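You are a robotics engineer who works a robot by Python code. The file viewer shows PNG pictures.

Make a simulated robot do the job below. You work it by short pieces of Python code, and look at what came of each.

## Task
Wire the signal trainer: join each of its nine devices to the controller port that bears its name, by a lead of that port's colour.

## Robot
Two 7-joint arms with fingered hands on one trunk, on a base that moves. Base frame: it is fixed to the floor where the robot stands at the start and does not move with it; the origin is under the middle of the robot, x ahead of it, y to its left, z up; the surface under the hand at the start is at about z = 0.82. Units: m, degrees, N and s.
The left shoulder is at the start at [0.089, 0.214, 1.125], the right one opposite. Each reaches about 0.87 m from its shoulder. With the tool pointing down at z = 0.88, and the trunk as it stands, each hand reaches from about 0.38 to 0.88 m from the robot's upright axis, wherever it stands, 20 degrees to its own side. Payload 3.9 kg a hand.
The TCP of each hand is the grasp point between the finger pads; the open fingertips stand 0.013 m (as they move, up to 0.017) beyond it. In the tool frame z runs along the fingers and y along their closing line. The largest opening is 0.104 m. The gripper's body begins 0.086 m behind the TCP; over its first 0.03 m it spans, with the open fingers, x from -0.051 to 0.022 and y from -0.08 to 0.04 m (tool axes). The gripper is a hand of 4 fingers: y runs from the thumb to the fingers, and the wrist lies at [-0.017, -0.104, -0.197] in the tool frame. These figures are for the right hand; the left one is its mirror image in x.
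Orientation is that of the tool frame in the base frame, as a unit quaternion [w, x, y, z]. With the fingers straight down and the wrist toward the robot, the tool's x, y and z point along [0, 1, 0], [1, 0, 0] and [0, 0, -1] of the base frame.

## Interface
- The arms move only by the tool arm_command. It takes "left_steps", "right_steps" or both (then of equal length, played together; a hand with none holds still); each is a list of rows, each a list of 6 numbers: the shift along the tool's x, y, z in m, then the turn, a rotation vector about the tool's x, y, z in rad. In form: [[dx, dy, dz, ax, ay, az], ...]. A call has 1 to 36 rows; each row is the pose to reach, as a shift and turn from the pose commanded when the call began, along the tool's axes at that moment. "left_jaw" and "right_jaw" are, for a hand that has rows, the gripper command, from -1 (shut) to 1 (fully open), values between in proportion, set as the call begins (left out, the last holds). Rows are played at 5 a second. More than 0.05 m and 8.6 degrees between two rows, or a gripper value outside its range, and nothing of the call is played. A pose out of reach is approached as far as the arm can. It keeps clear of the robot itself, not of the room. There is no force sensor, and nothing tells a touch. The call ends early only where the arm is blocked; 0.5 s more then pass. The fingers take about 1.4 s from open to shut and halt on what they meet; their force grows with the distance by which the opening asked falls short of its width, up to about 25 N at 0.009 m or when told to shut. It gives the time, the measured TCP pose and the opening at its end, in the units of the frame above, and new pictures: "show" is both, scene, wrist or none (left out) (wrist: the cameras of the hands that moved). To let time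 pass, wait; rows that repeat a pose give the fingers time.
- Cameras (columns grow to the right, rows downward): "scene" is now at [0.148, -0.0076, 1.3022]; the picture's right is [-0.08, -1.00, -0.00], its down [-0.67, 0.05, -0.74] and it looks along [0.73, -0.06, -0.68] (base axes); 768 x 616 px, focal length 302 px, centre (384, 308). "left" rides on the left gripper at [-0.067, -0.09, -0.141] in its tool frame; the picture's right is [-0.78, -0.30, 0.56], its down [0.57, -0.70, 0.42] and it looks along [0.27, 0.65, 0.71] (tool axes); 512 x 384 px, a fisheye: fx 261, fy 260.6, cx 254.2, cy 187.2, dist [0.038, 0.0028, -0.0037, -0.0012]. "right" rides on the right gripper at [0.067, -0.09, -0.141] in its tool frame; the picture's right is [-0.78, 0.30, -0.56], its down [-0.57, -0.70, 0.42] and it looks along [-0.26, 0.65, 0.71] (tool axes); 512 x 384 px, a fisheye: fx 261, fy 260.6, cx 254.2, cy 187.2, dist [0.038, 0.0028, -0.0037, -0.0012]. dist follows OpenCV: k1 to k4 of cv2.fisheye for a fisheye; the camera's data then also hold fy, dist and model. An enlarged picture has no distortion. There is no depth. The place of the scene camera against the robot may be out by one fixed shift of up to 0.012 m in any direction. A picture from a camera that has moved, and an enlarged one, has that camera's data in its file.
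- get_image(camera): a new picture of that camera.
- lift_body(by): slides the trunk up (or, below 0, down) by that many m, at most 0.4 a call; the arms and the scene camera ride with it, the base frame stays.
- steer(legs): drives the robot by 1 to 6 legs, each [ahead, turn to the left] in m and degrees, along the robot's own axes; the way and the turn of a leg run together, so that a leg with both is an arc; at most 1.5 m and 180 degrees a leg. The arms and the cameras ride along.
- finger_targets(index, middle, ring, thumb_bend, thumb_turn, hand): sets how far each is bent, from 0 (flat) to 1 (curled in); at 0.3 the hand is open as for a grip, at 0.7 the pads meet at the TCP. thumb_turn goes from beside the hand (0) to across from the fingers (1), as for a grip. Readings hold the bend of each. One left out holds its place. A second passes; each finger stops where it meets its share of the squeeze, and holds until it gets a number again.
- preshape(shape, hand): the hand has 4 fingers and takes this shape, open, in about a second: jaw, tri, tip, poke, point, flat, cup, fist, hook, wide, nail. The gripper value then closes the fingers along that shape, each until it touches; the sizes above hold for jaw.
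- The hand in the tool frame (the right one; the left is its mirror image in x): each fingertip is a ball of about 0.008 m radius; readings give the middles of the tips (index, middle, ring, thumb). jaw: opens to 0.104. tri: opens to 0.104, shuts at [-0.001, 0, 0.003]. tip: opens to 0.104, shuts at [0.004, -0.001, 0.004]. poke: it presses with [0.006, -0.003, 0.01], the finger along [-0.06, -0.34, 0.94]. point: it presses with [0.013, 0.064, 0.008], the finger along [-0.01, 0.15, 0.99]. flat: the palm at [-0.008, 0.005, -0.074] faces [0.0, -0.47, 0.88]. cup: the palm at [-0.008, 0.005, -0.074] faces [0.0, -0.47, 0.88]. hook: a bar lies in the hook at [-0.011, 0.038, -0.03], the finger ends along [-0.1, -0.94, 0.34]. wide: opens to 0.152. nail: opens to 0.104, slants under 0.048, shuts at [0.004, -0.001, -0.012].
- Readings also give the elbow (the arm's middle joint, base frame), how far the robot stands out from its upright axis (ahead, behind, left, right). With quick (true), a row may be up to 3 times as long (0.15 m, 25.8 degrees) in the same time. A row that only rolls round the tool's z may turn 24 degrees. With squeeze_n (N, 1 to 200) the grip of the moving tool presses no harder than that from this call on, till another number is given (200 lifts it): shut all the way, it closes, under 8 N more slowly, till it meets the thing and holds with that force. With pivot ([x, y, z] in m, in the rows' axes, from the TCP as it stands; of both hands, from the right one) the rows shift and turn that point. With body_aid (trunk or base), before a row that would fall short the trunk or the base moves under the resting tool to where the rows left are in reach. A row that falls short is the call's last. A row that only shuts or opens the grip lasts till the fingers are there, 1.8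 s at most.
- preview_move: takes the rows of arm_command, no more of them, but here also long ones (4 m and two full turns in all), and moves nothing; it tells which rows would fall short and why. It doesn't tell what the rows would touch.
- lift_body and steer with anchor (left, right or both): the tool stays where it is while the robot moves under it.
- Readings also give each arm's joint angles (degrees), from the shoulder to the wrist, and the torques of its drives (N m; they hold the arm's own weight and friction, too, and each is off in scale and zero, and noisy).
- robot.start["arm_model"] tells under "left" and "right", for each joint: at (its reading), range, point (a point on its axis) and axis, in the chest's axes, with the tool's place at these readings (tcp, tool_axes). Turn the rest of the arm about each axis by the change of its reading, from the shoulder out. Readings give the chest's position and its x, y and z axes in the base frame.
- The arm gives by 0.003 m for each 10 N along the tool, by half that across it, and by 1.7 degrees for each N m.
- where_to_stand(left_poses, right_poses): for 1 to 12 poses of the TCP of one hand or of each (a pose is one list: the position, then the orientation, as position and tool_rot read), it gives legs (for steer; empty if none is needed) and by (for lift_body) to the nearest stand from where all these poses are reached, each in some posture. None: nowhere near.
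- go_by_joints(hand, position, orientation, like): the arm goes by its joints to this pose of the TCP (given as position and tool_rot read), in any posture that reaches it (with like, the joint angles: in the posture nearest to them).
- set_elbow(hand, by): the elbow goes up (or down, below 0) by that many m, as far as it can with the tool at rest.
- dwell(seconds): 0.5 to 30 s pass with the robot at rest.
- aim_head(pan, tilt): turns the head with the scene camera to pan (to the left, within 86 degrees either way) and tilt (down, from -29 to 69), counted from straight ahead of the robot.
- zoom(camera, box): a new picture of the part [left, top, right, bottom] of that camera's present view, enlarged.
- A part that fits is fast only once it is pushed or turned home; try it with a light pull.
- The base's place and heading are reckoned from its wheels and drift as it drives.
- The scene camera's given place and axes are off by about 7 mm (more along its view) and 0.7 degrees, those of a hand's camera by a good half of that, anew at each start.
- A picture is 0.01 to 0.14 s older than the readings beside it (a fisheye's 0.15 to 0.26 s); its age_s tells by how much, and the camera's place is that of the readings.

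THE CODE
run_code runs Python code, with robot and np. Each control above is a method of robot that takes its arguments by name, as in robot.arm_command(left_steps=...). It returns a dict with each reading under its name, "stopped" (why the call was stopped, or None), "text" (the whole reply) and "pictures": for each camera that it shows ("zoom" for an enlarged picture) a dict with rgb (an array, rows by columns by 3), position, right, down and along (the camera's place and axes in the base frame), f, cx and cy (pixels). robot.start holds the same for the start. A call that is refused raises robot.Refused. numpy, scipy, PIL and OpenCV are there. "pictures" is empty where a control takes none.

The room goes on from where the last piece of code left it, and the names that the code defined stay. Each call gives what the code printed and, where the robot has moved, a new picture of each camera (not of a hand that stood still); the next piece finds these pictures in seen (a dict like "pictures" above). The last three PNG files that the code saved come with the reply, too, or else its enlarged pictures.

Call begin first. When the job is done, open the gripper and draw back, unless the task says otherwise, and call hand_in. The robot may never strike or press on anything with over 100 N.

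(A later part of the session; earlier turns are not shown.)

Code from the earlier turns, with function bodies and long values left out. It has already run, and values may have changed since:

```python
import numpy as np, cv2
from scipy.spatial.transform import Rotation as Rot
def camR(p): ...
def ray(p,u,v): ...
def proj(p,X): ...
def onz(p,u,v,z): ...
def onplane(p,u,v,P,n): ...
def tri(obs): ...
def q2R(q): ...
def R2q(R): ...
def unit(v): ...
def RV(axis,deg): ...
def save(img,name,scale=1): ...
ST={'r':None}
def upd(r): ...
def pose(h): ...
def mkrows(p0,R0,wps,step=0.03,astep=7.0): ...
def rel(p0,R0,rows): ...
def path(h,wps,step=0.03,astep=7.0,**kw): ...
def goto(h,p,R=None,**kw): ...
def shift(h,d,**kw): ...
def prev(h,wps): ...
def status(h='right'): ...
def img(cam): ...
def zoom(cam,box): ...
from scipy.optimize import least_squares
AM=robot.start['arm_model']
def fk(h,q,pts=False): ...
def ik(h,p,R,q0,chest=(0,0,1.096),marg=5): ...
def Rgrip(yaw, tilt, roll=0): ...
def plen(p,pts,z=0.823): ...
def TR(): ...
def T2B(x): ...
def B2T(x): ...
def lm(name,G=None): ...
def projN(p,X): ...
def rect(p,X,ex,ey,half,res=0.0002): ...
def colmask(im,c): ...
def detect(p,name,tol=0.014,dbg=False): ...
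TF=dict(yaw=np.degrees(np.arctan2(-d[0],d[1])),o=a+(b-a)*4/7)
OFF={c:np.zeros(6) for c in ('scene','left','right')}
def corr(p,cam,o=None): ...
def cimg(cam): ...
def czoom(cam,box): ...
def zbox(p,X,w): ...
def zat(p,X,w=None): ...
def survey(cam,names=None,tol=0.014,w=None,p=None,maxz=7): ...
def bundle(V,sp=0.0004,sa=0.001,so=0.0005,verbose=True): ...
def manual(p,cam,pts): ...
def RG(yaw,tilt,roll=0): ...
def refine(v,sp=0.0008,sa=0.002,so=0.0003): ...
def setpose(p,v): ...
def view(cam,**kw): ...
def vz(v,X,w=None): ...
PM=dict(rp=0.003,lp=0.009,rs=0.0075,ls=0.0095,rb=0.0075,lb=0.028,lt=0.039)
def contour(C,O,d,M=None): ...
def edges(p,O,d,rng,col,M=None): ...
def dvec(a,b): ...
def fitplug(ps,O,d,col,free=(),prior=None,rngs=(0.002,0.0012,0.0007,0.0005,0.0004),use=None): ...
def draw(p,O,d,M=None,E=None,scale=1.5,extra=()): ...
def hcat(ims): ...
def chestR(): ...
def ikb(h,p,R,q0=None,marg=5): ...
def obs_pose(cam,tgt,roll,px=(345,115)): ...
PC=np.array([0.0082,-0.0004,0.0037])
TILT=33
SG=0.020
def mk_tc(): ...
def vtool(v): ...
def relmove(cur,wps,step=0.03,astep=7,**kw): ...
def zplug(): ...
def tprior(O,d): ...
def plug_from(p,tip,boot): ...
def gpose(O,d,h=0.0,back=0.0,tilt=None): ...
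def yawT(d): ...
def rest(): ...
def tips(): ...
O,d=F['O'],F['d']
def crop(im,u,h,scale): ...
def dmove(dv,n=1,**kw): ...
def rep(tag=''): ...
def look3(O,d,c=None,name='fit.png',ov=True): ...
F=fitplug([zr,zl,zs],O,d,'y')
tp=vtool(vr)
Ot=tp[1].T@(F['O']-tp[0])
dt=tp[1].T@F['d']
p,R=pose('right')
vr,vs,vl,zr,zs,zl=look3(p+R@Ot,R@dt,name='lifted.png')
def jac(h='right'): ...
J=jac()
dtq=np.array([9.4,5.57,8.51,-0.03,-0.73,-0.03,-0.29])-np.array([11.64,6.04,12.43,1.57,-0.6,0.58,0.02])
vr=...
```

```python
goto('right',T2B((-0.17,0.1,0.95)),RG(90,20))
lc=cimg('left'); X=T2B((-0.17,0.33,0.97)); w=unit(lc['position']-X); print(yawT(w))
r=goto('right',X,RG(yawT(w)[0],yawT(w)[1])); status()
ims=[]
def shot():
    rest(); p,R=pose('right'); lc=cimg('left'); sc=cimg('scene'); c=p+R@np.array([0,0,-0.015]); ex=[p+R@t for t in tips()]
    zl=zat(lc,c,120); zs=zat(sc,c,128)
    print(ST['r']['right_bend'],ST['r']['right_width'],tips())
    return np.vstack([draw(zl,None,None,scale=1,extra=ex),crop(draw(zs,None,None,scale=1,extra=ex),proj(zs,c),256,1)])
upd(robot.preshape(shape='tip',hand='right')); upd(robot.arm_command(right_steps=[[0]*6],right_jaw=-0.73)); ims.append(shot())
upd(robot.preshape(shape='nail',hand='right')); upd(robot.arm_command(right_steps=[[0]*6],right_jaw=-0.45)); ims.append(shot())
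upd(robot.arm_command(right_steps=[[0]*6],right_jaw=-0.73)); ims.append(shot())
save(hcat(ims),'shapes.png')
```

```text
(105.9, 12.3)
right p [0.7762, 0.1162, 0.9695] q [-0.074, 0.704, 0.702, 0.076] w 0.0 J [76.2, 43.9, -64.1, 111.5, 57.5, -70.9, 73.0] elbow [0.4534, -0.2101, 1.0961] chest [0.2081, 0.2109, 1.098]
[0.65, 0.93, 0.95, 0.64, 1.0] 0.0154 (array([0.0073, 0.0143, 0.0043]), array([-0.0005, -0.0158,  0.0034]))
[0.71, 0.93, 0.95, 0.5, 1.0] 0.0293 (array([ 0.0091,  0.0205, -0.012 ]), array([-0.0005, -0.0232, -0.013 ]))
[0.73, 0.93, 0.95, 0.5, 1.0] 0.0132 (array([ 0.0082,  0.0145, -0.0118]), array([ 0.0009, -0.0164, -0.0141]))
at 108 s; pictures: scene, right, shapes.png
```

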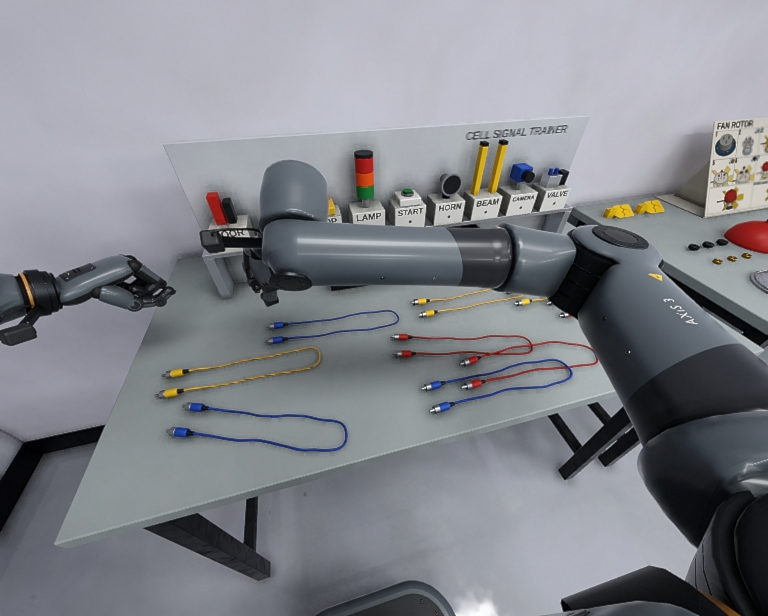

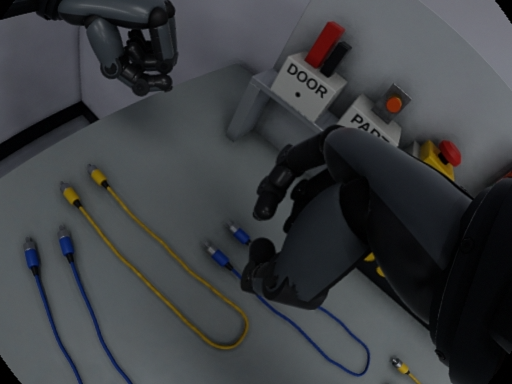

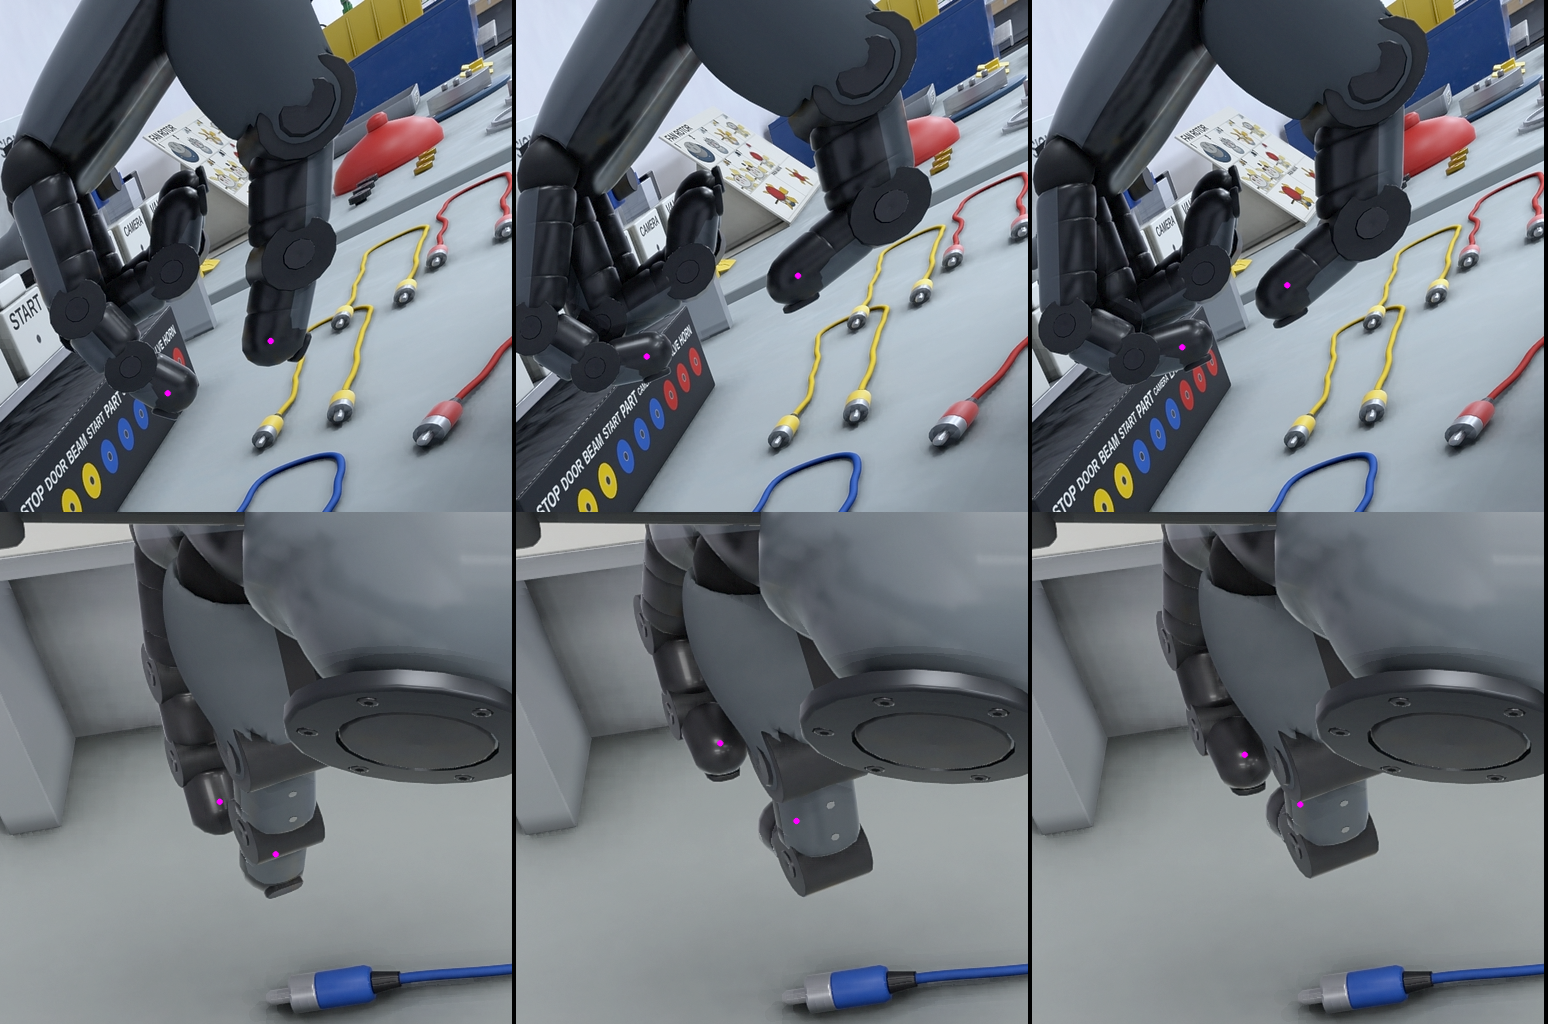

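```python
def plane_img(x0=0.005,c=(0,-0.012),half=0.05):
    rest(); p,R=pose('right'); lc=cimg('left'); C=p+R@np.array([x0,c[0],c[1]]); zl=zat(lc,C,130)
    im,ok,a,b=rect(zl,C,-R[:,1],R[:,2],half,0.00014); im=np.clip(255*(im/255.)**0.55,0,255).astype(np.uint8).copy()
    for g in np.arange(-0.05,0.051,0.01):
        k=int((g-c[1]+half)/0.00014); cv2.line(im,(0,k),(im.shape[1],k),(0,200,255),1); cv2.putText(im,'%d'%round(g*1000),(2,k-2),0,0.45,(255,255,0),1)
        k=int((-g+c[0]+half)/0.00014); cv2.line(im,(k,0),(k,12),(0,200,255),1)
    for t in tips():
        u=proj(zl,p+R@t); X=onplane(zl,*u,C,R[:,0]); y=R.T@(X-C); cv2.circle(im,(int((half-y[1])/0.00014),int((half+y[2])/0.00014)),3,(255,0,255),-1)
    print(tips()); return im
upd(robot.arm_command(right_steps=[[0]*6],right_jaw=-0.55)); a=plane_img()
upd(robot.preshape(shape='tip',hand='right')); upd(robot.arm_command(right_steps=[[0]*6],right_jaw=-0.55)); b=plane_img()
save(hcat([a,b]),'shapes.png')
```

```text
(array([ 0.0095,  0.0189, -0.0115]), array([ 0.0012, -0.0204, -0.0131]))
(array([0.0074, 0.0183, 0.0039]), array([-0.0005, -0.0201,  0.0029]))
at 112 s; pictures: scene, right, shapes.png
```

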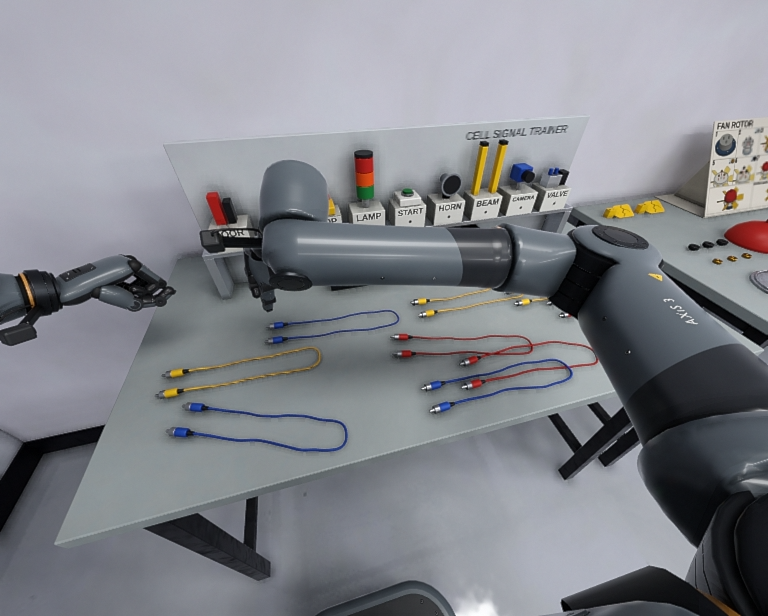

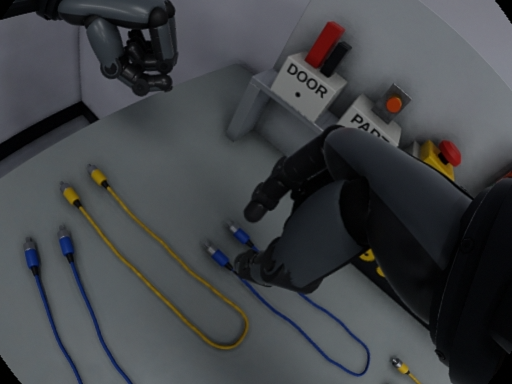

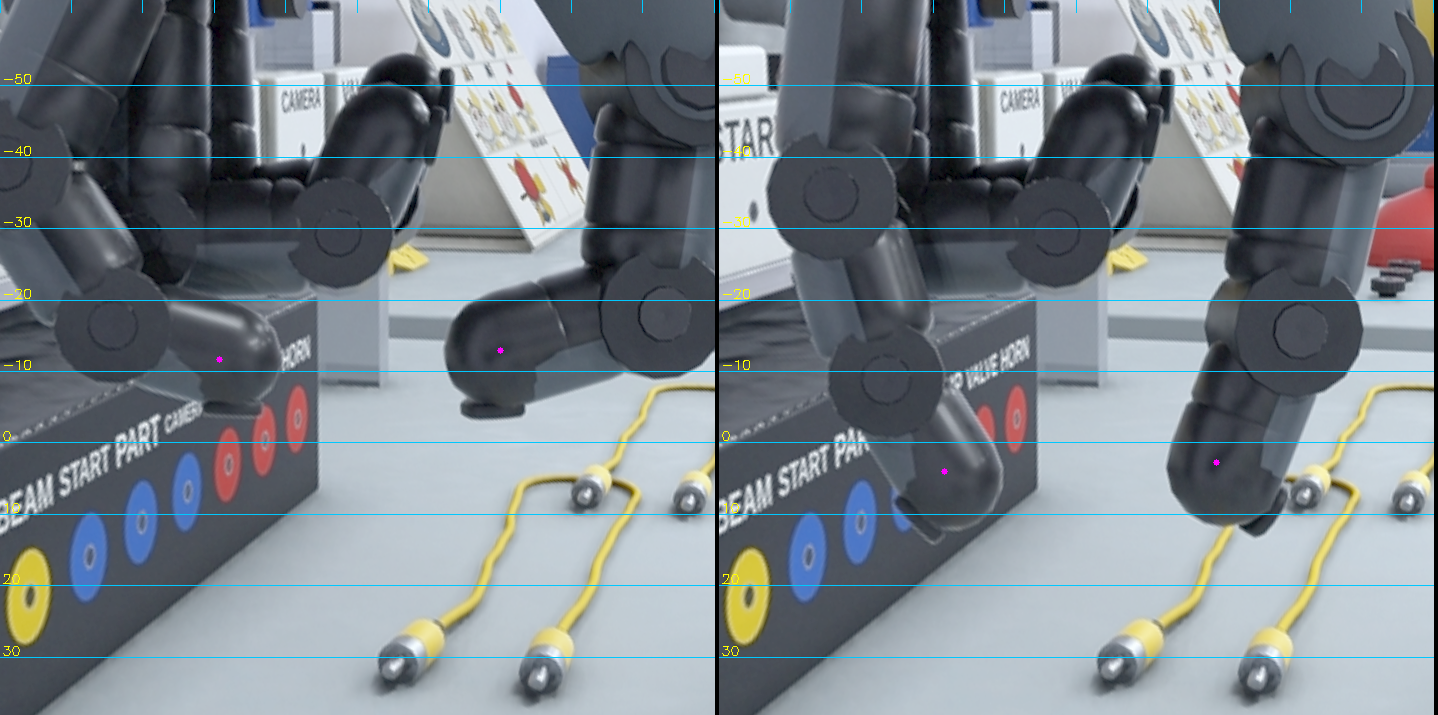

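```python
def setgrip(ti,tt):
    global PC,GF
    ti,tt=np.array(ti),np.array(tt); PC=(ti+tt)/2; gy=unit(ti-tt); gz=unit(np.array([0,0,1.])-gy*gy[2]); GF=np.c_[np.cross(gy,gz),gy,gz]
setgrip([0.0075,0.014,0.0040],[-0.0003,-0.015,0.0033])
def gR(yaw,tilt=None,roll=0): return Rgrip(yaw,TILT if tilt is None else tilt,roll)@GF.T
HC=0.005
def gpose(O,d,h=0.0,back=0.0,tilt=None):
    R=gR(np.degrees(np.arctan2(d[1],d[0])),tilt); X=O-d*(SG+back); X[2]=zplug()+HC+h
    return X-R@PC,R
def hover(O,d,col,h=0.025,back=0.022,via=True,tilt=None):
    wp=[gpose(O,d,h,back,tilt)]
    if via: wp=[gpose(O,d,0.07,back,tilt)]+wp
    r=path('right',wp); rest()
    if r.get('bad'): raise RuntimeError('path')
    vr=view('right'); z=vz(vr,O-d*0.01); F=fitplug([z],O,d,col,prior=tprior,rngs=(0.003,0.002,0.0012,0.0007,0.0005)); print('hover e',(vr['e']*1000).round(1),len(vr['obs']),'plug',B2T(F['O']),yawT(F['d']),F['inl'],F['n'],'moved',((F['O']-O)*1000).round(1))
    return vr,F['O'],F['d'],z
def force(t0,h='right'):
    J=jac(h); dt=np.array(ST['r'][h+'_joint torques'])-t0; return np.linalg.lstsq(J[:3].T,dt,rcond=None)[0]
def tq(): return np.array(ST['r']['right_joint torques'])
def pinch(): p,R=pose('right'); return B2T(p+R@PC)
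upd(robot.arm_command(right_steps=[[0]*6],right_jaw=-0.5))
goto('right',T2B((-0.16,-0.03,0.92)),gR(TF['yaw']+90,30)); rest()
vs=view('scene'); O,d=plug_from(vs['pic'],(412,301),(431,299)); z=vz(vs,O); F=fitplug([z],O,d,'y',prior=tprior,rngs=(0.004,0.003,0.002,0.001,0.0006)); O,d=F['O'],F['d']; print(B2T(O),yawT(d),F['inl'],F['n'])
TILT=30
vr,O,d,z=hover(O,d,'y',via=False)
relmove(vtool(vr),[gpose(O,d,0.015,0.0),gpose(O,d,0.004)],step=0.008); rest(); t0=tq(); print(pinch())
for i in range(3):
    dmove([0,0,-0.002]); rest(); print(pinch(),force(t0),ST['r']['right_fingertips'])
vr,vs,vl,zr,zs,zl=look3(O,d)
```

```text
[-0.0947  0.0225  0.8259] (60.7, -10.8) 39 69
hover e [-0.8  0.  -0.9 -0.6  0.4 -0.9] 11 plug [-0.0975  0.0264  0.8258] (84.8, -0.4) 75 83 moved [-1.7  4.5 -0.1]
[-0.1004  0.0073  0.8358]
[-0.1009  0.006   0.8336] [-2.0526 -0.0144  0.8587] [[0.0089, 0.0208, 0.0036], [-0.0105, -0.003, -0.0453], [-0.0299, -0.007, -0.0535], [-0.0006, -0.0218, 0.0029]]
[-0.1011  0.0068  0.8311] [-2.2588  0.2085  0.996 ] [[0.0089, 0.0208, 0.0036], [-0.0105, -0.003, -0.0453], [-0.0299, -0.007, -0.0535], [-0.0006, -0.0218, 0.0029]]
[-0.1006  0.0075  0.8308] [-3.8083  0.1247 -1.463 ] [[0.0089, 0.0208, 0.0036], [-0.0105, -0.003, -0.0453], [-0.0299, -0.007, -0.0535], [-0.0006, -0.0218, 0.0029]]
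at 123 s; pictures: scene, right, fit.png
```

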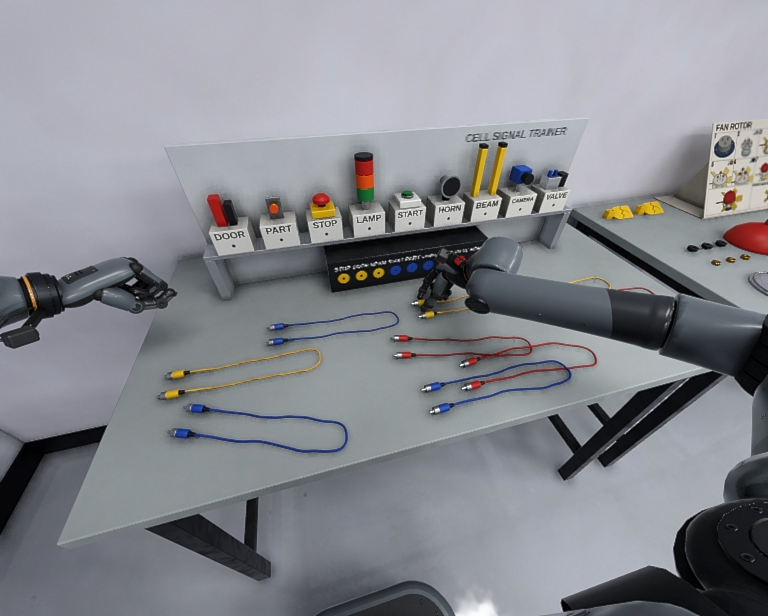

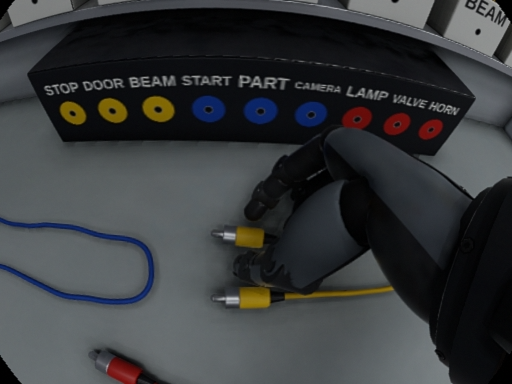

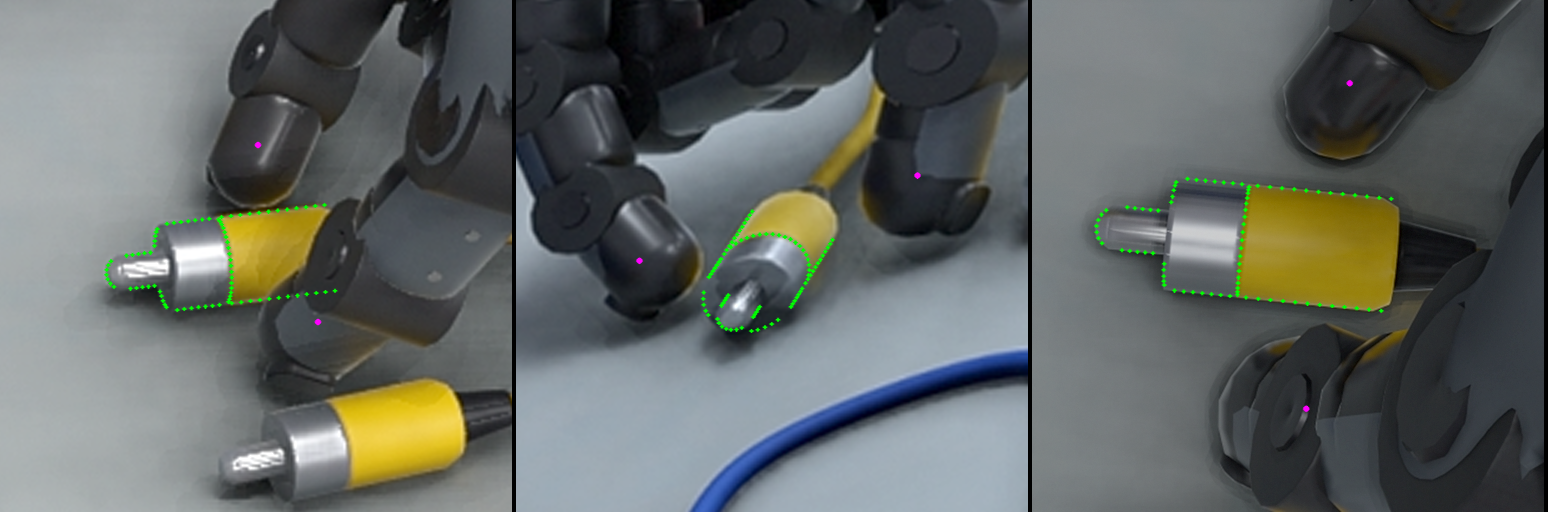

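```python
r=upd(robot.arm_command(right_steps=[[0]*6],right_jaw=-1,squeeze_n=8)); print(r['right_width'],tips(),r['right_bend'],pinch(),force(t0))
vr,vs,vl,zr,zs,zl=look3(O,d,name='closed.png')
F=fitplug([zr,zl,zs],O,d,'y'); tp=vtool(vr); Ot=tp[1].T@(F['O']-tp[0]); dt=tp[1].T@F['d']; print(GF.T@(Ot-PC),GF.T@dt,F['inl'],F['n'])
r=dmove([0,0,0.024],3); print(r['right_width'],tips())
p,R=pose('right')
vr,vs,vl,zr,zs,zl=look3(p+R@Ot,R@dt,name='lifted.png')
```

```text
0.002 (array([0.008 , 0.0083, 0.0048]), array([ 0.    , -0.0159,  0.004 ])) [0.66, 0.93, 0.95, 0.67, 1.0] [-0.1017  0.0072  0.8317] [ 0.8361 -0.5536 -4.0993]
[0.0124 0.0013 0.0149] [0.7815 0.1826 0.5966] 66 166
0.0058 (array([0.0079, 0.0093, 0.0037]), array([ 0.0002, -0.014 ,  0.0024]))
at 125 s; pictures: scene, right, closed.png, lifted.png
```

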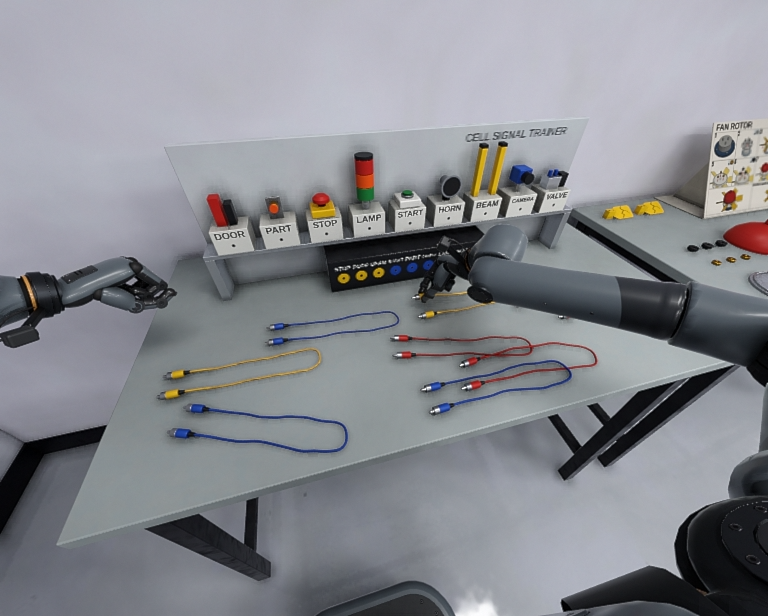

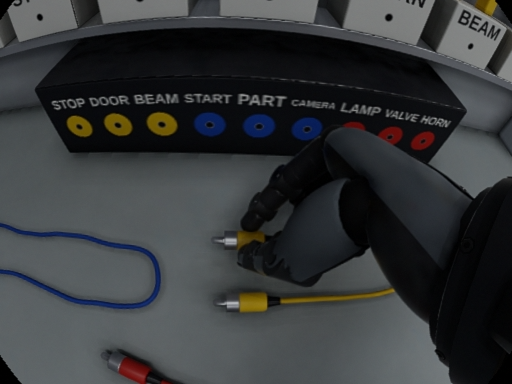

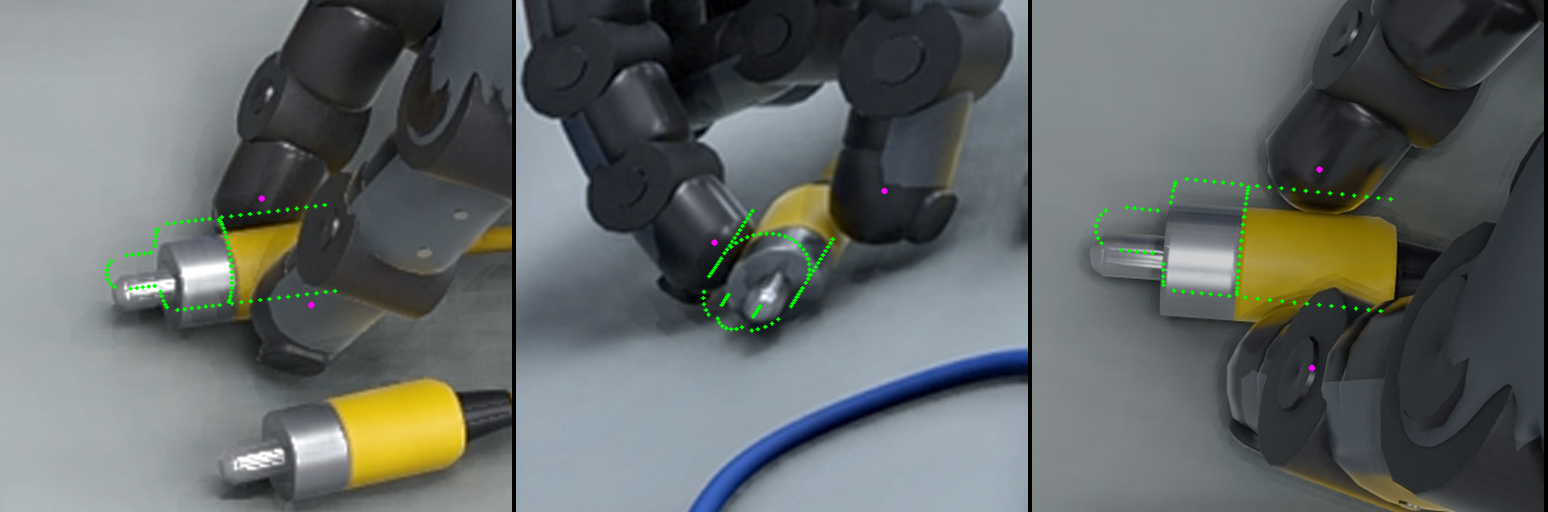

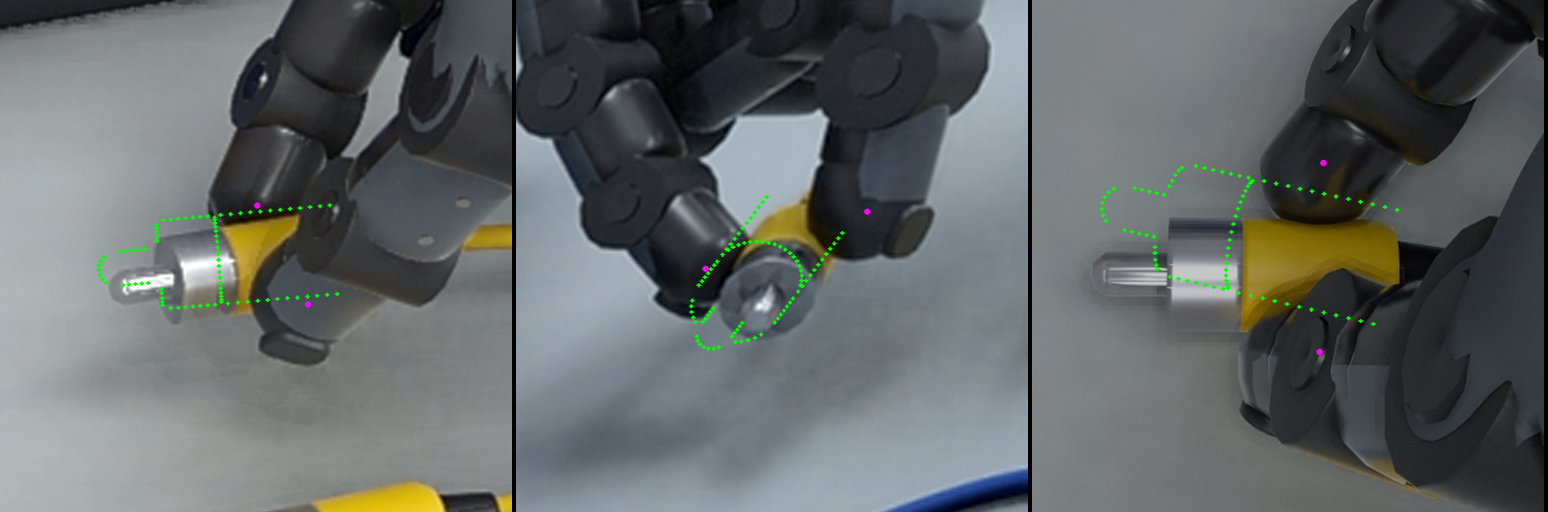

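```python
lib8=r'''
def coarse(p,O,d,col,sh=0.006,ang=20,na=11):
    X,Tn,tag=contour(p['position'],O,d); U=projN(p,X); Tt=projN(p,X+Tn*1e-4)-U; Tt/=np.linalg.norm(Tt,axis=1)[:,None]; N=np.c_[-Tt[:,1],Tt[:,0]]
    sc=p['f']/((O-p['position'])@p['along']); sg=max(1.0,sc*0.00025)
    f=cv2.GaussianBlur(p['rgb'].astype(np.float32),(0,0),sg); g=f.mean(2); cm=colmask(f,col).astype(np.float32)
    G=[np.gradient(g)[::-1],np.gradient(cm)[::-1]]; H,W=g.shape
    cb=proj(p,O-d*0.02); isb=tag=='bd'; isr=tag=='ring'; isc=isb|isr
    ax=np.array([proj(p,O+d*min((x-O)@d,-0.0)) for x in X]); inn=np.where(isr[:,None],cb-proj(p,O),ax-U); N=N*np.where((N*inn).sum(1)<0,-1,1)[:,None]
    c0=proj(p,O-d*0.008); st=max(1.0,sg*1.2); gs=np.arange(-sh*sc,sh*sc+0.1,st); dx,dy=[a.ravel() for a in np.meshgrid(gs,gs)]; best=(-1e9,)
    for a in np.radians(np.linspace(-ang,ang,na)):
        Rm=np.array([[np.cos(a),-np.sin(a)],[np.sin(a),np.cos(a)]]); Ur=(U-c0)@Rm.T+c0; Nr=N@Rm.T
        xi=np.clip((Ur[:,0][None]+dx[:,None]).astype(int),0,W-1); yi=np.clip((Ur[:,1][None]+dy[:,None]).astype(int),0,H-1)
        e0=np.abs(G[0][0][yi,xi]*Nr[:,0]+G[0][1][yi,xi]*Nr[:,1]); e1=G[1][0][yi,xi]*Nr[:,0]+G[1][1][yi,xi]*Nr[:,1]
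        s=np.where(isc[None],np.clip(e1*sg/14,-0.5,1)*1.3,np.clip(e0*sg/4,0,1)*(cm[yi,xi]<25)).sum(1); i=s.argmax()
        if s[i]>best[0]: best=(s[i],a,dx[i],dy[i],Rm)
    s,a,ddx,ddy,Rm=best
    def mv(Y):
        u=Rm@(proj(p,Y)-c0)+c0+[ddx,ddy]; o,r=ray(p,*u); return o+r*np.linalg.norm(Y-o),u
    A,ua=mv(O+d*0.005); B,ub=mv(O-d*0.02); d2=unit(A-B)
    return dict(O=A-d2*0.005,d=d2,s=s,ua=ua,ub=ub)
def fit_table(p,O,d,col,sh=0.006,ang=20,na=11):
    for k in range(2):
        c=coarse(p,O,d,col,sh if k==0 else 0.002,ang if k==0 else 6,na if k==0 else 7); A=onz(p,*c['ua'],zplug()); B=onz(p,*c['ub'],zplug()); d=unit(A-B); O=A-d*0.005
    F=fitplug([p],O,d,col,prior=tprior,rngs=(0.001,0.0007,0.0005,0.0004)); F['s']=c['s']; return F
def fit_multi(ps,O,d,col,sh=0.005,ang=16,prior=None):
    cs=[coarse(p,O,d,col,sh,ang,9) for p in ps]
    if len(ps)>1:
        A=tri([(p,*c['ua']) for p,c in zip(ps,cs)])[0]; B=tri([(p,*c['ub']) for p,c in zip(ps,cs)])[0]; d=unit(A-B); O=A-d*0.005
    else: O,d=cs[0]['O'],cs[0]['d']
    F=fitplug(ps,O,d,col,prior=prior,rngs=(0.0015,0.001,0.0007,0.0005,0.0004)); F['s']=[round(c['s']) for c in cs]; return F
def inhand(F,tp):
    Ot=tp[1].T@(F['O']-tp[0]); dt=tp[1].T@F['d']; return Ot,dt
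def ihdesc(Ot,dt):
    g=GF.T@dt; w=PC-Ot; s=w@dt; off=GF.T@(Ot+dt*s-PC); up=np.array([g[2],0,-g[0]])
    return 'tilt %.1f yaw %.1f s %.1f lat %.1f up %.1f'%(np.degrees(np.arctan2(g[2],g[0])),np.degrees(np.arcsin(g[1])),-s*1000,off[1]*1000,off@up*1000)
def hover(O,d,col,h=0.025,back=0.022,via=True,tilt=None):
    wp=[gpose(O,d,h,back,tilt)]
    if via: wp=[gpose(O,d,0.07,back,tilt)]+wp
    r=path('right',wp); rest()
    if r.get('bad'): raise RuntimeError('path')
    vr=view('right'); z=vz(vr,O-d*0.01); F=fit_table(z,O,d,col,0.005,12,9); print('hover e',(vr['e']*1000).round(1),len(vr['obs']),'plug',B2T(F['O']),yawT(F['d']),F['inl'],F['n'],round(F['s']),'moved',((F['O']-O)*1000).round(1))
    return vr,F['O'],F['d'],z
'''
open('lib8.py','w').write(lib8); exec(lib8)
tp=vtool(vr); O1=tp[0]+tp[1]@(PC+GF@np.array([0.0173-0.002,-0.002,0.01+0.003])); d1=tp[1]@GF@np.array([0.866,0,0.5])
F=fit_multi([zr,zs],O1,d1,'y'); F=fitplug([zr,zs,zl],F['O'],F['d'],'y',rngs=(0.001,0.0006,0.0004)); Ot,dt=inhand(F,tp); print(ihdesc(Ot,dt),F['inl'],F['n'],F['sd']*1000)
F1=fit_multi([zr],O1,d1,'y'); print('mono',ihdesc(*inhand(F1,tp)),F1['inl'],F1['n'],F1['sd']*1000)
for k in range(2):
    upd(robot.dwell(seconds=5)); p,R=pose('right'); vr,vs,vl,zr,zs,zl=look3(p+R@Ot,R@dt); tp=vtool(vr)
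    F=fit_multi([zr,zs],tp[0]+tp[1]@Ot,tp[1]@dt,'y'); F=fitplug([zr,zs,zl],F['O'],F['d'],'y',rngs=(0.001,0.0006,0.0004)); Ot,dt=inhand(F,tp); print(ihdesc(Ot,dt),F['inl'],F['n'],ST['r']['right_width'],tips())
```

```text
tilt 34.4 yaw -1.5 s 18.0 lat -6.8 up 4.0 91 174 [0.0746 0.0592 0.1551 5.2836 8.5828]
mono tilt 28.9 yaw -6.2 s 19.3 lat -1.3 up -6.3 54 60 [0.2088 0.0647 0.4966 4.7951 9.6481]
tilt 29.1 yaw -4.6 s 19.4 lat -1.7 up -5.3 170 209 0.0058 (array([0.0079, 0.0093, 0.0037]), array([ 0.0002, -0.014 ,  0.0024]))
tilt 29.0 yaw -4.7 s 19.4 lat -1.6 up -5.3 181 215 0.0058 (array([0.0079, 0.0093, 0.0037]), array([ 0.0002, -0.014 ,  0.0024]))
at 135 s; pictures: scene, fit.png
```

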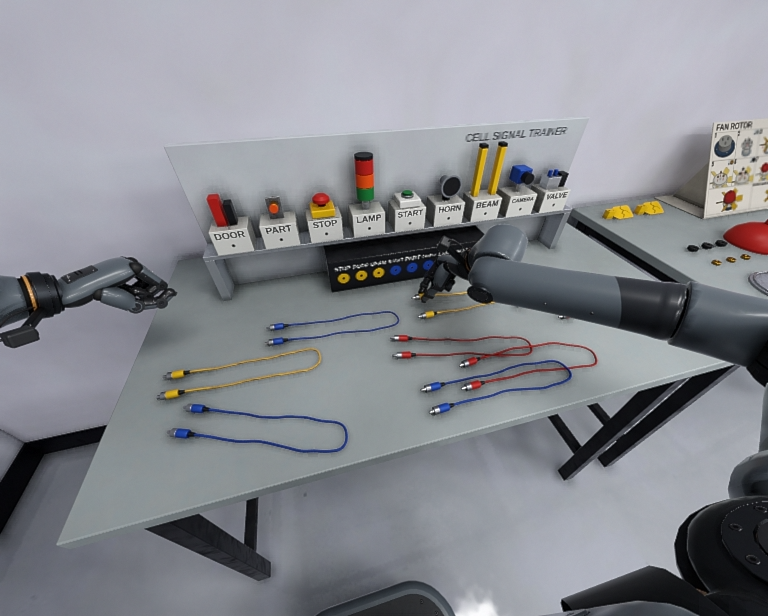

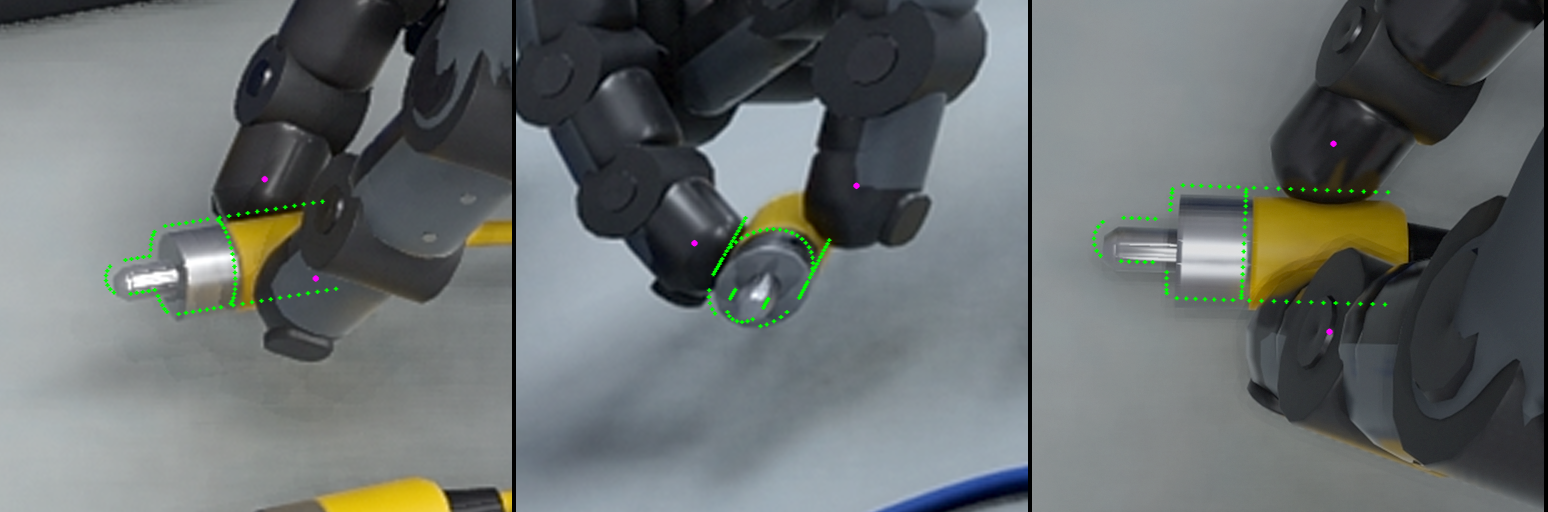

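```python
def ppose(Ot,dt,O,d,roll=0):
    d=unit(d); y=unit(np.cross(d,[0,0,1.])); y=RV(d,roll)@y; gy=unit(GF[:,1]-dt*(dt@GF[:,1]))
    R=np.c_[d,y,np.cross(d,y)]@np.c_[dt,gy,np.cross(dt,gy)].T
    return np.array(O)-R@Ot,R
def dT(yaw,pit=0): return TR()@dvec(np.radians(yaw),np.radians(pit))
wps=[ppose(Ot,dt,T2B((-0.11,0.06,0.88)),dT(80)),ppose(Ot,dt,T2B((-0.08,0.13,0.88)),dT(30)),ppose(Ot,dt,T2B((-0.06,0.176,0.865)),dT(0))]
print(prev('right',wps))
for w in wps: print(ikb('right',*w)[:3])
```

```text
every row is in reach
right fingertips at the last pose, as now bent (base frame): [[0.817, -0.067, 0.871], [0.785, -0.036, 0.914], [0.77, -0.022, 0.912], [0.824, -0.044, 0.871]]
(array([ 35.5721,  68.4846, -39.9313, 115.4282,  46.6012, -61.9971,  93.4597]), np.float64(3.209627149513053e-06), np.float64(0.0002817435266225038))
(array([  64.5502,   48.2425,  -68.8586,  106.9433,   39.189 , -101.4288,  156.3597]), np.float64(9.639234401905685e-06), np.float64(0.0018949803087198176))
(array([  72.3468,   16.0873,  -66.1324,   61.5821,   39.9542, -110.    ,  167.    ]), np.float64(0.04263394268948932), np.float64(3.848125423557354))
at 135 s; pictures: scene
```

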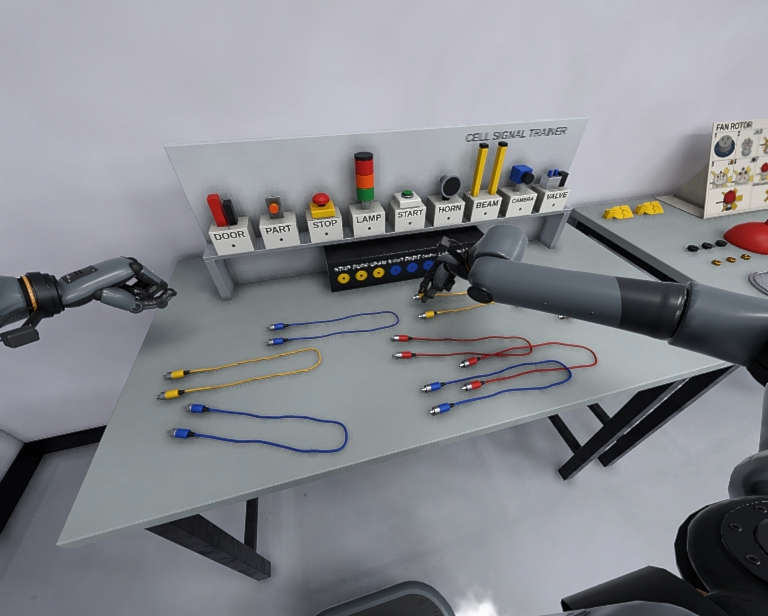

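```python
def margin(p,R,chest=(0,0,1.097),q0=np.array([55,45,-55,90,30,-95,145.])):
    q,e,ea,el=ik('right',p,R,q0,chest=chest,marg=0); rg=np.array(AM['right']['range']); m=np.minimum(q-rg[:,0],rg[:,1]-q)
    return (m.min() if e<0.001 and ea<0.3 else -1),q
for z in (0.86,0.965):
  for roll in (0,15):
    print('z',z,'roll',roll)
    for x in (0.62,0.68,0.74,0.80):
        print(x,[(y,int(margin(*ppose(Ot,dt,[x,y,z],[1,0,0],roll))[0])) for y in (0.0,-0.1,-0.2,-0.3,-0.4,-0.5,-0.6,-0.7)])
print(B2T([*ST['r']['robot x, y, heading'][:2],0]))
```

```text
z 0.86 roll 0
0.62 [(0.0, -1), (-0.1, -1), (-0.2, -1), (-0.3, 0), (-0.4, 8), (-0.5, 15), (-0.6, 22), (-0.7, 35)]
0.68 [(0.0, -1), (-0.1, -1), (-0.2, -1), (-0.3, 0), (-0.4, 7), (-0.5, 16), (-0.6, 28), (-0.7, 41)]
0.74 [(0.0, -1), (-0.1, 7), (-0.2, 3), (-0.3, 7), (-0.4, 14), (-0.5, 24), (-0.6, 37), (-0.7, -1)]
0.8 [(0.0, -1), (-0.1, -1), (-0.2, 19), (-0.3, 20), (-0.4, 26), (-0.5, 26), (-0.6, -1), (-0.7, -1)]
z 0.86 roll 15
0.62 [(0.0, -1), (-0.1, -1), (-0.2, -1), (-0.3, 0), (-0.4, 11), (-0.5, 26), (-0.6, 33), (-0.7, 44)]
0.68 [(0.0, -1), (-0.1, -1), (-0.2, 0), (-0.3, 6), (-0.4, 18), (-0.5, 28), (-0.6, 35), (-0.7, -1)]
0.74 [(0.0, 10), (-0.1, 6), (-0.2, 5), (-0.3, 9), (-0.4, 23), (-0.5, 30), (-0.6, 31), (-0.7, -1)]
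0.8 [(0.0, -1), (-0.1, 16), (-0.2, 18), (-0.3, 20), (-0.4, 29), (-0.5, -1), (-0.6, -1), (-0.7, -1)]
z 0.965 roll 0
0.62 [(0.0, -1), (-0.1, -1), (-0.2, -1), (-0.3, -1), (-0.4, 9), (-0.5, 15), (-0.6, 25), (-0.7, 36)]
0.68 [(0.0, -1), (-0.1, -1), (-0.2, -1), (-0.3, 1), (-0.4, 13), (-0.5, 18), (-0.6, 25), (-0.7, 36)]
0.74 [(0.0, 8), (-0.1, 0), (-0.2, 2), (-0.3, 8), (-0.4, 17), (-0.5, 20), (-0.6, 28), (-0.7, -1)]
0.8 [(0.0, -1), (-0.1, -1), (-0.2, 9), (-0.3, 17), (-0.4, 19), (-0.5, 29), (-0.6, -1), (-0.7, -1)]
z 0.965 roll 15
0.62 [(0.0, -1), (-0.1, -1), (-0.2, -1), (-0.3, 0), (-0.4, 12), (-0.5, 24), (-0.6, 29), (-0.7, 33)]
0.68 [(0.0, -1), (-0.1, -1), (-0.2, 0), (-0.3, 4), (-0.4, 15), (-0.5, 24), (-0.6, 26), (-0.7, -1)]
0.74 [(0.0, 2), (-0.1, 0), (-0.2, 5), (-0.3, 12), (-0.4, 20), (-0.5, 26), (-0.6, 31), (-0.7, -1)]
0.8 [(0.0, -1), (-0.1, 15), (-0.2, 17), (-0.3, 23), (-0.4, 27), (-0.5, -1), (-0.6, -1), (-0.7, -1)]
[-0.7421  0.2625  0.    ]
at 135 s; pictures: none, as the robot has not moved
```

```python
def register(cams=('scene',),tol=0.014,verbose=True):
    for it in range(2):
        Vs=[survey(c,tol=tol) for c in cams]; Vs=[v for v in Vs if len(v['obs'])>=3]
        def f(x):
            Rz=Rot.from_rotvec([0,0,x[2]]).as_matrix(); res=[]
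            for j,v in enumerate(Vs):
                e=x[3+6*j:9+6*j]; oo=OFF[v['cam']]+e; P,R=v['raw']; P=P+R@oo[:3]; R=R@Rot.from_rotvec(oo[3:]).as_matrix()
                X=np.array([lm(n) for n in v['obs']])@Rz.T+np.r_[x[:2],0]; c=(X-P)@R; c/=np.linalg.norm(c,axis=1)[:,None]
                res+=list(((c-np.array([d['dc'] for d in v['obs'].values()]))/0.0003).ravel())+list(e[:3]/0.0007)+list(e[3:]/0.001)
            return np.array(res)
        x0=np.r_[TF['o'][:2],np.radians(TF['yaw']),np.zeros(6*len(Vs))]; s=least_squares(f,x0,loss='soft_l1',f_scale=2,x_scale=1e-3); x=s.x
        TF['o']=np.r_[x[:2],0]; TF['yaw']=np.degrees(x[2])
        if verbose: print('reg',[len(v['obs']) for v in Vs],((x-x0)[:3]*1000).round(1),'cost',round(s.cost,1),'robot',B2T([*ST['r']['robot x, y, heading'][:2],0])[:2],round(ST['r']['robot x, y, heading'][2]-TF['yaw'],1))
        if np.abs((x-x0)[:3]).max()<0.004: break
dmove([0,0,0.025],3)
r=upd(robot.steer(legs=[[-0.04,0]])); rest(); register(('scene','left'))
wps=[ppose(Ot,dt,T2B((-0.12,0.06,0.88)),dT(80)),ppose(Ot,dt,T2B((-0.07,0.12,0.88)),dT(35),15),ppose(Ot,dt,T2B((-0.035,0.176,0.862)),dT(0),15)]
for w in wps: print(ikb('right',*w,marg=1)[:3])
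print(prev('right',wps))
```

```text
reg [15, 17] [-0.4  0.3  1.2] cost 2.0 robot [-0.7774  0.2623] -0.6
(array([ 41.7223,  66.9625, -44.8294, 109.0259,  48.6861, -59.8109,  91.9328]), np.float64(1.18704437401995e-06), np.float64(0.00018141292667675073))
(array([ 58.3726,  43.6305, -51.8049,  92.3699,  45.5644, -93.2944, 136.4877]), np.float64(9.405741549566119e-06), np.float64(0.0007083491517738094))
(array([  61.4206,   -1.4304,  -21.2582,   51.7763,   -0.9533, -107.0606,  148.8232]), np.float64(3.834540732140506e-05), np.float64(0.005240402911204874))
every row is in reach
right fingertips at the last pose, as now bent (base frame): [[0.84, -0.075, 0.865], [0.804, -0.055, 0.912], [0.79, -0.04, 0.912], [0.847, -0.052, 0.871]]
at 139 s; pictures: scene, right, left, 552_zoom.png, 553_zoom.png, 554_zoom.png
```

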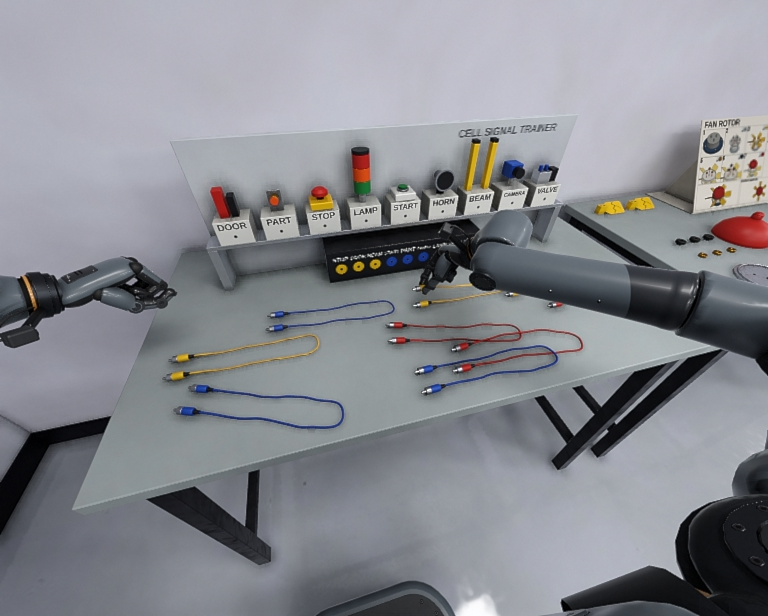

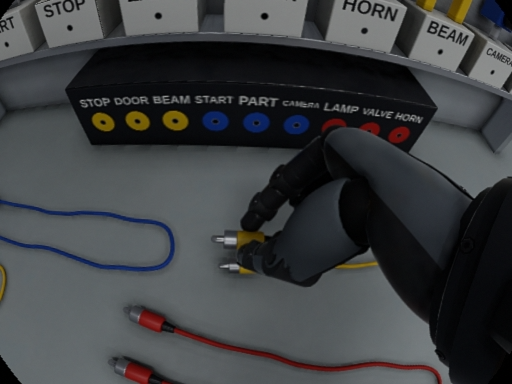

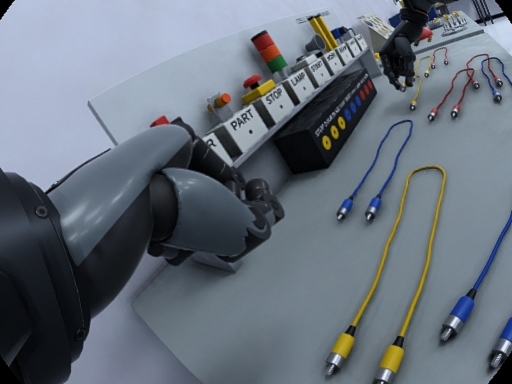

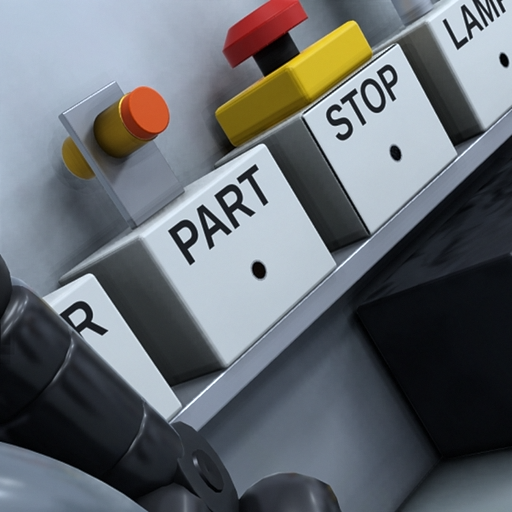

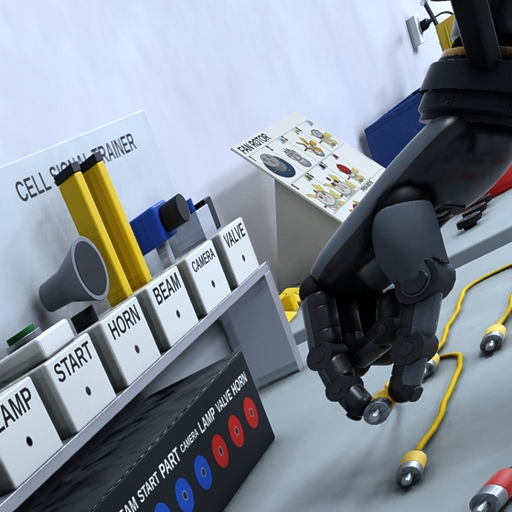

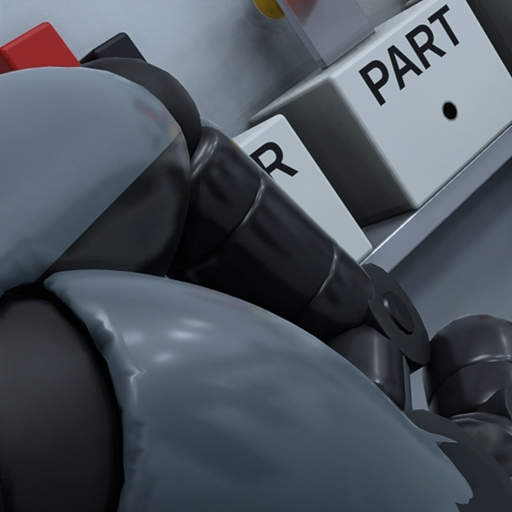

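```python
r=path('right',wps,step=0.02,astep=5); rest(); status(); print(tips())
def measure(col,cams=('right','left'),sh=0.004,name='fit.png',tgt=None,show=True):
    global Ot,dt,vr,tp,F,ZS
    vr=view('right'); tp=vtool(vr); O=tp[0]+tp[1]@Ot; d=tp[1]@dt; c=O-d*0.005
    vv=[vr]+[view(k) for k in cams[1:]]; ZS=[vz(v,c) for v in vv]
    F=fit_multi(ZS[:1],O,d,col,sh=sh); m=inhand(F,tp)
    if len(ZS)>1: F=fitplug(ZS,F['O'],F['d'],col,rngs=(0.0015,0.001,0.0006,0.0004))
    Ot,dt=inhand(F,tp); print('mono',ihdesc(*m),'| all',ihdesc(Ot,dt),F['inl'],F['n'],'lm',[(len(v['obs']),round(v['rms'],2)) for v in vv],'sd',(F['sd']*1000).round(2))
    ex=[]
    if tgt:
        L=lm(tgt); print(' tip-hole mm',((B2T(F['O']+F['d']*PM['lp'])-L)*1000).round(2),'face',((B2T(F['O'])-L)*1000).round(2),'dir',yawT(F['d'])); ex=[T2B(L)]
    if show: save(hcat([draw(ZS[0],F['O'],F['d'],scale=1.25,extra=ex)]+[crop(draw(z,F['O'],F['d'],scale=2.5,extra=ex),proj(z,c),320,2.5) for z in ZS[1:]]),name)
    return F
F=measure('y',tgt='p:STOP')
```

```text
right p [0.8373, -0.0631, 0.8689] q [-0.101, 0.907, -0.328, 0.242] w 0.0053 J [72.3, 21.7, -61.3, 64.1, 47.9, -102.8, 170.2] elbow [0.4603, -0.1093, 1.043] chest [0.1711, 0.2228, 1.1017]
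(array([0.0077, 0.008 , 0.0043]), array([ 0.0002, -0.014 ,  0.0024]))
mono tilt -62.0 yaw -20.1 s 182.4 lat -28.1 up -34.0 | all tilt -62.0 yaw -20.1 s 182.4 lat -28.1 up -34.0 0 0 lm [(9, np.float64(0.32)), (6, np.float64(0.08))] sd [0. 0. 0. 0. 0.]
 tip-hole mm [-17.72  39.99 194.9 ] face [-17.83  39.12 185.54] dir (83.0, 84.6)
at 146 s; pictures: scene, right, fit.png
```

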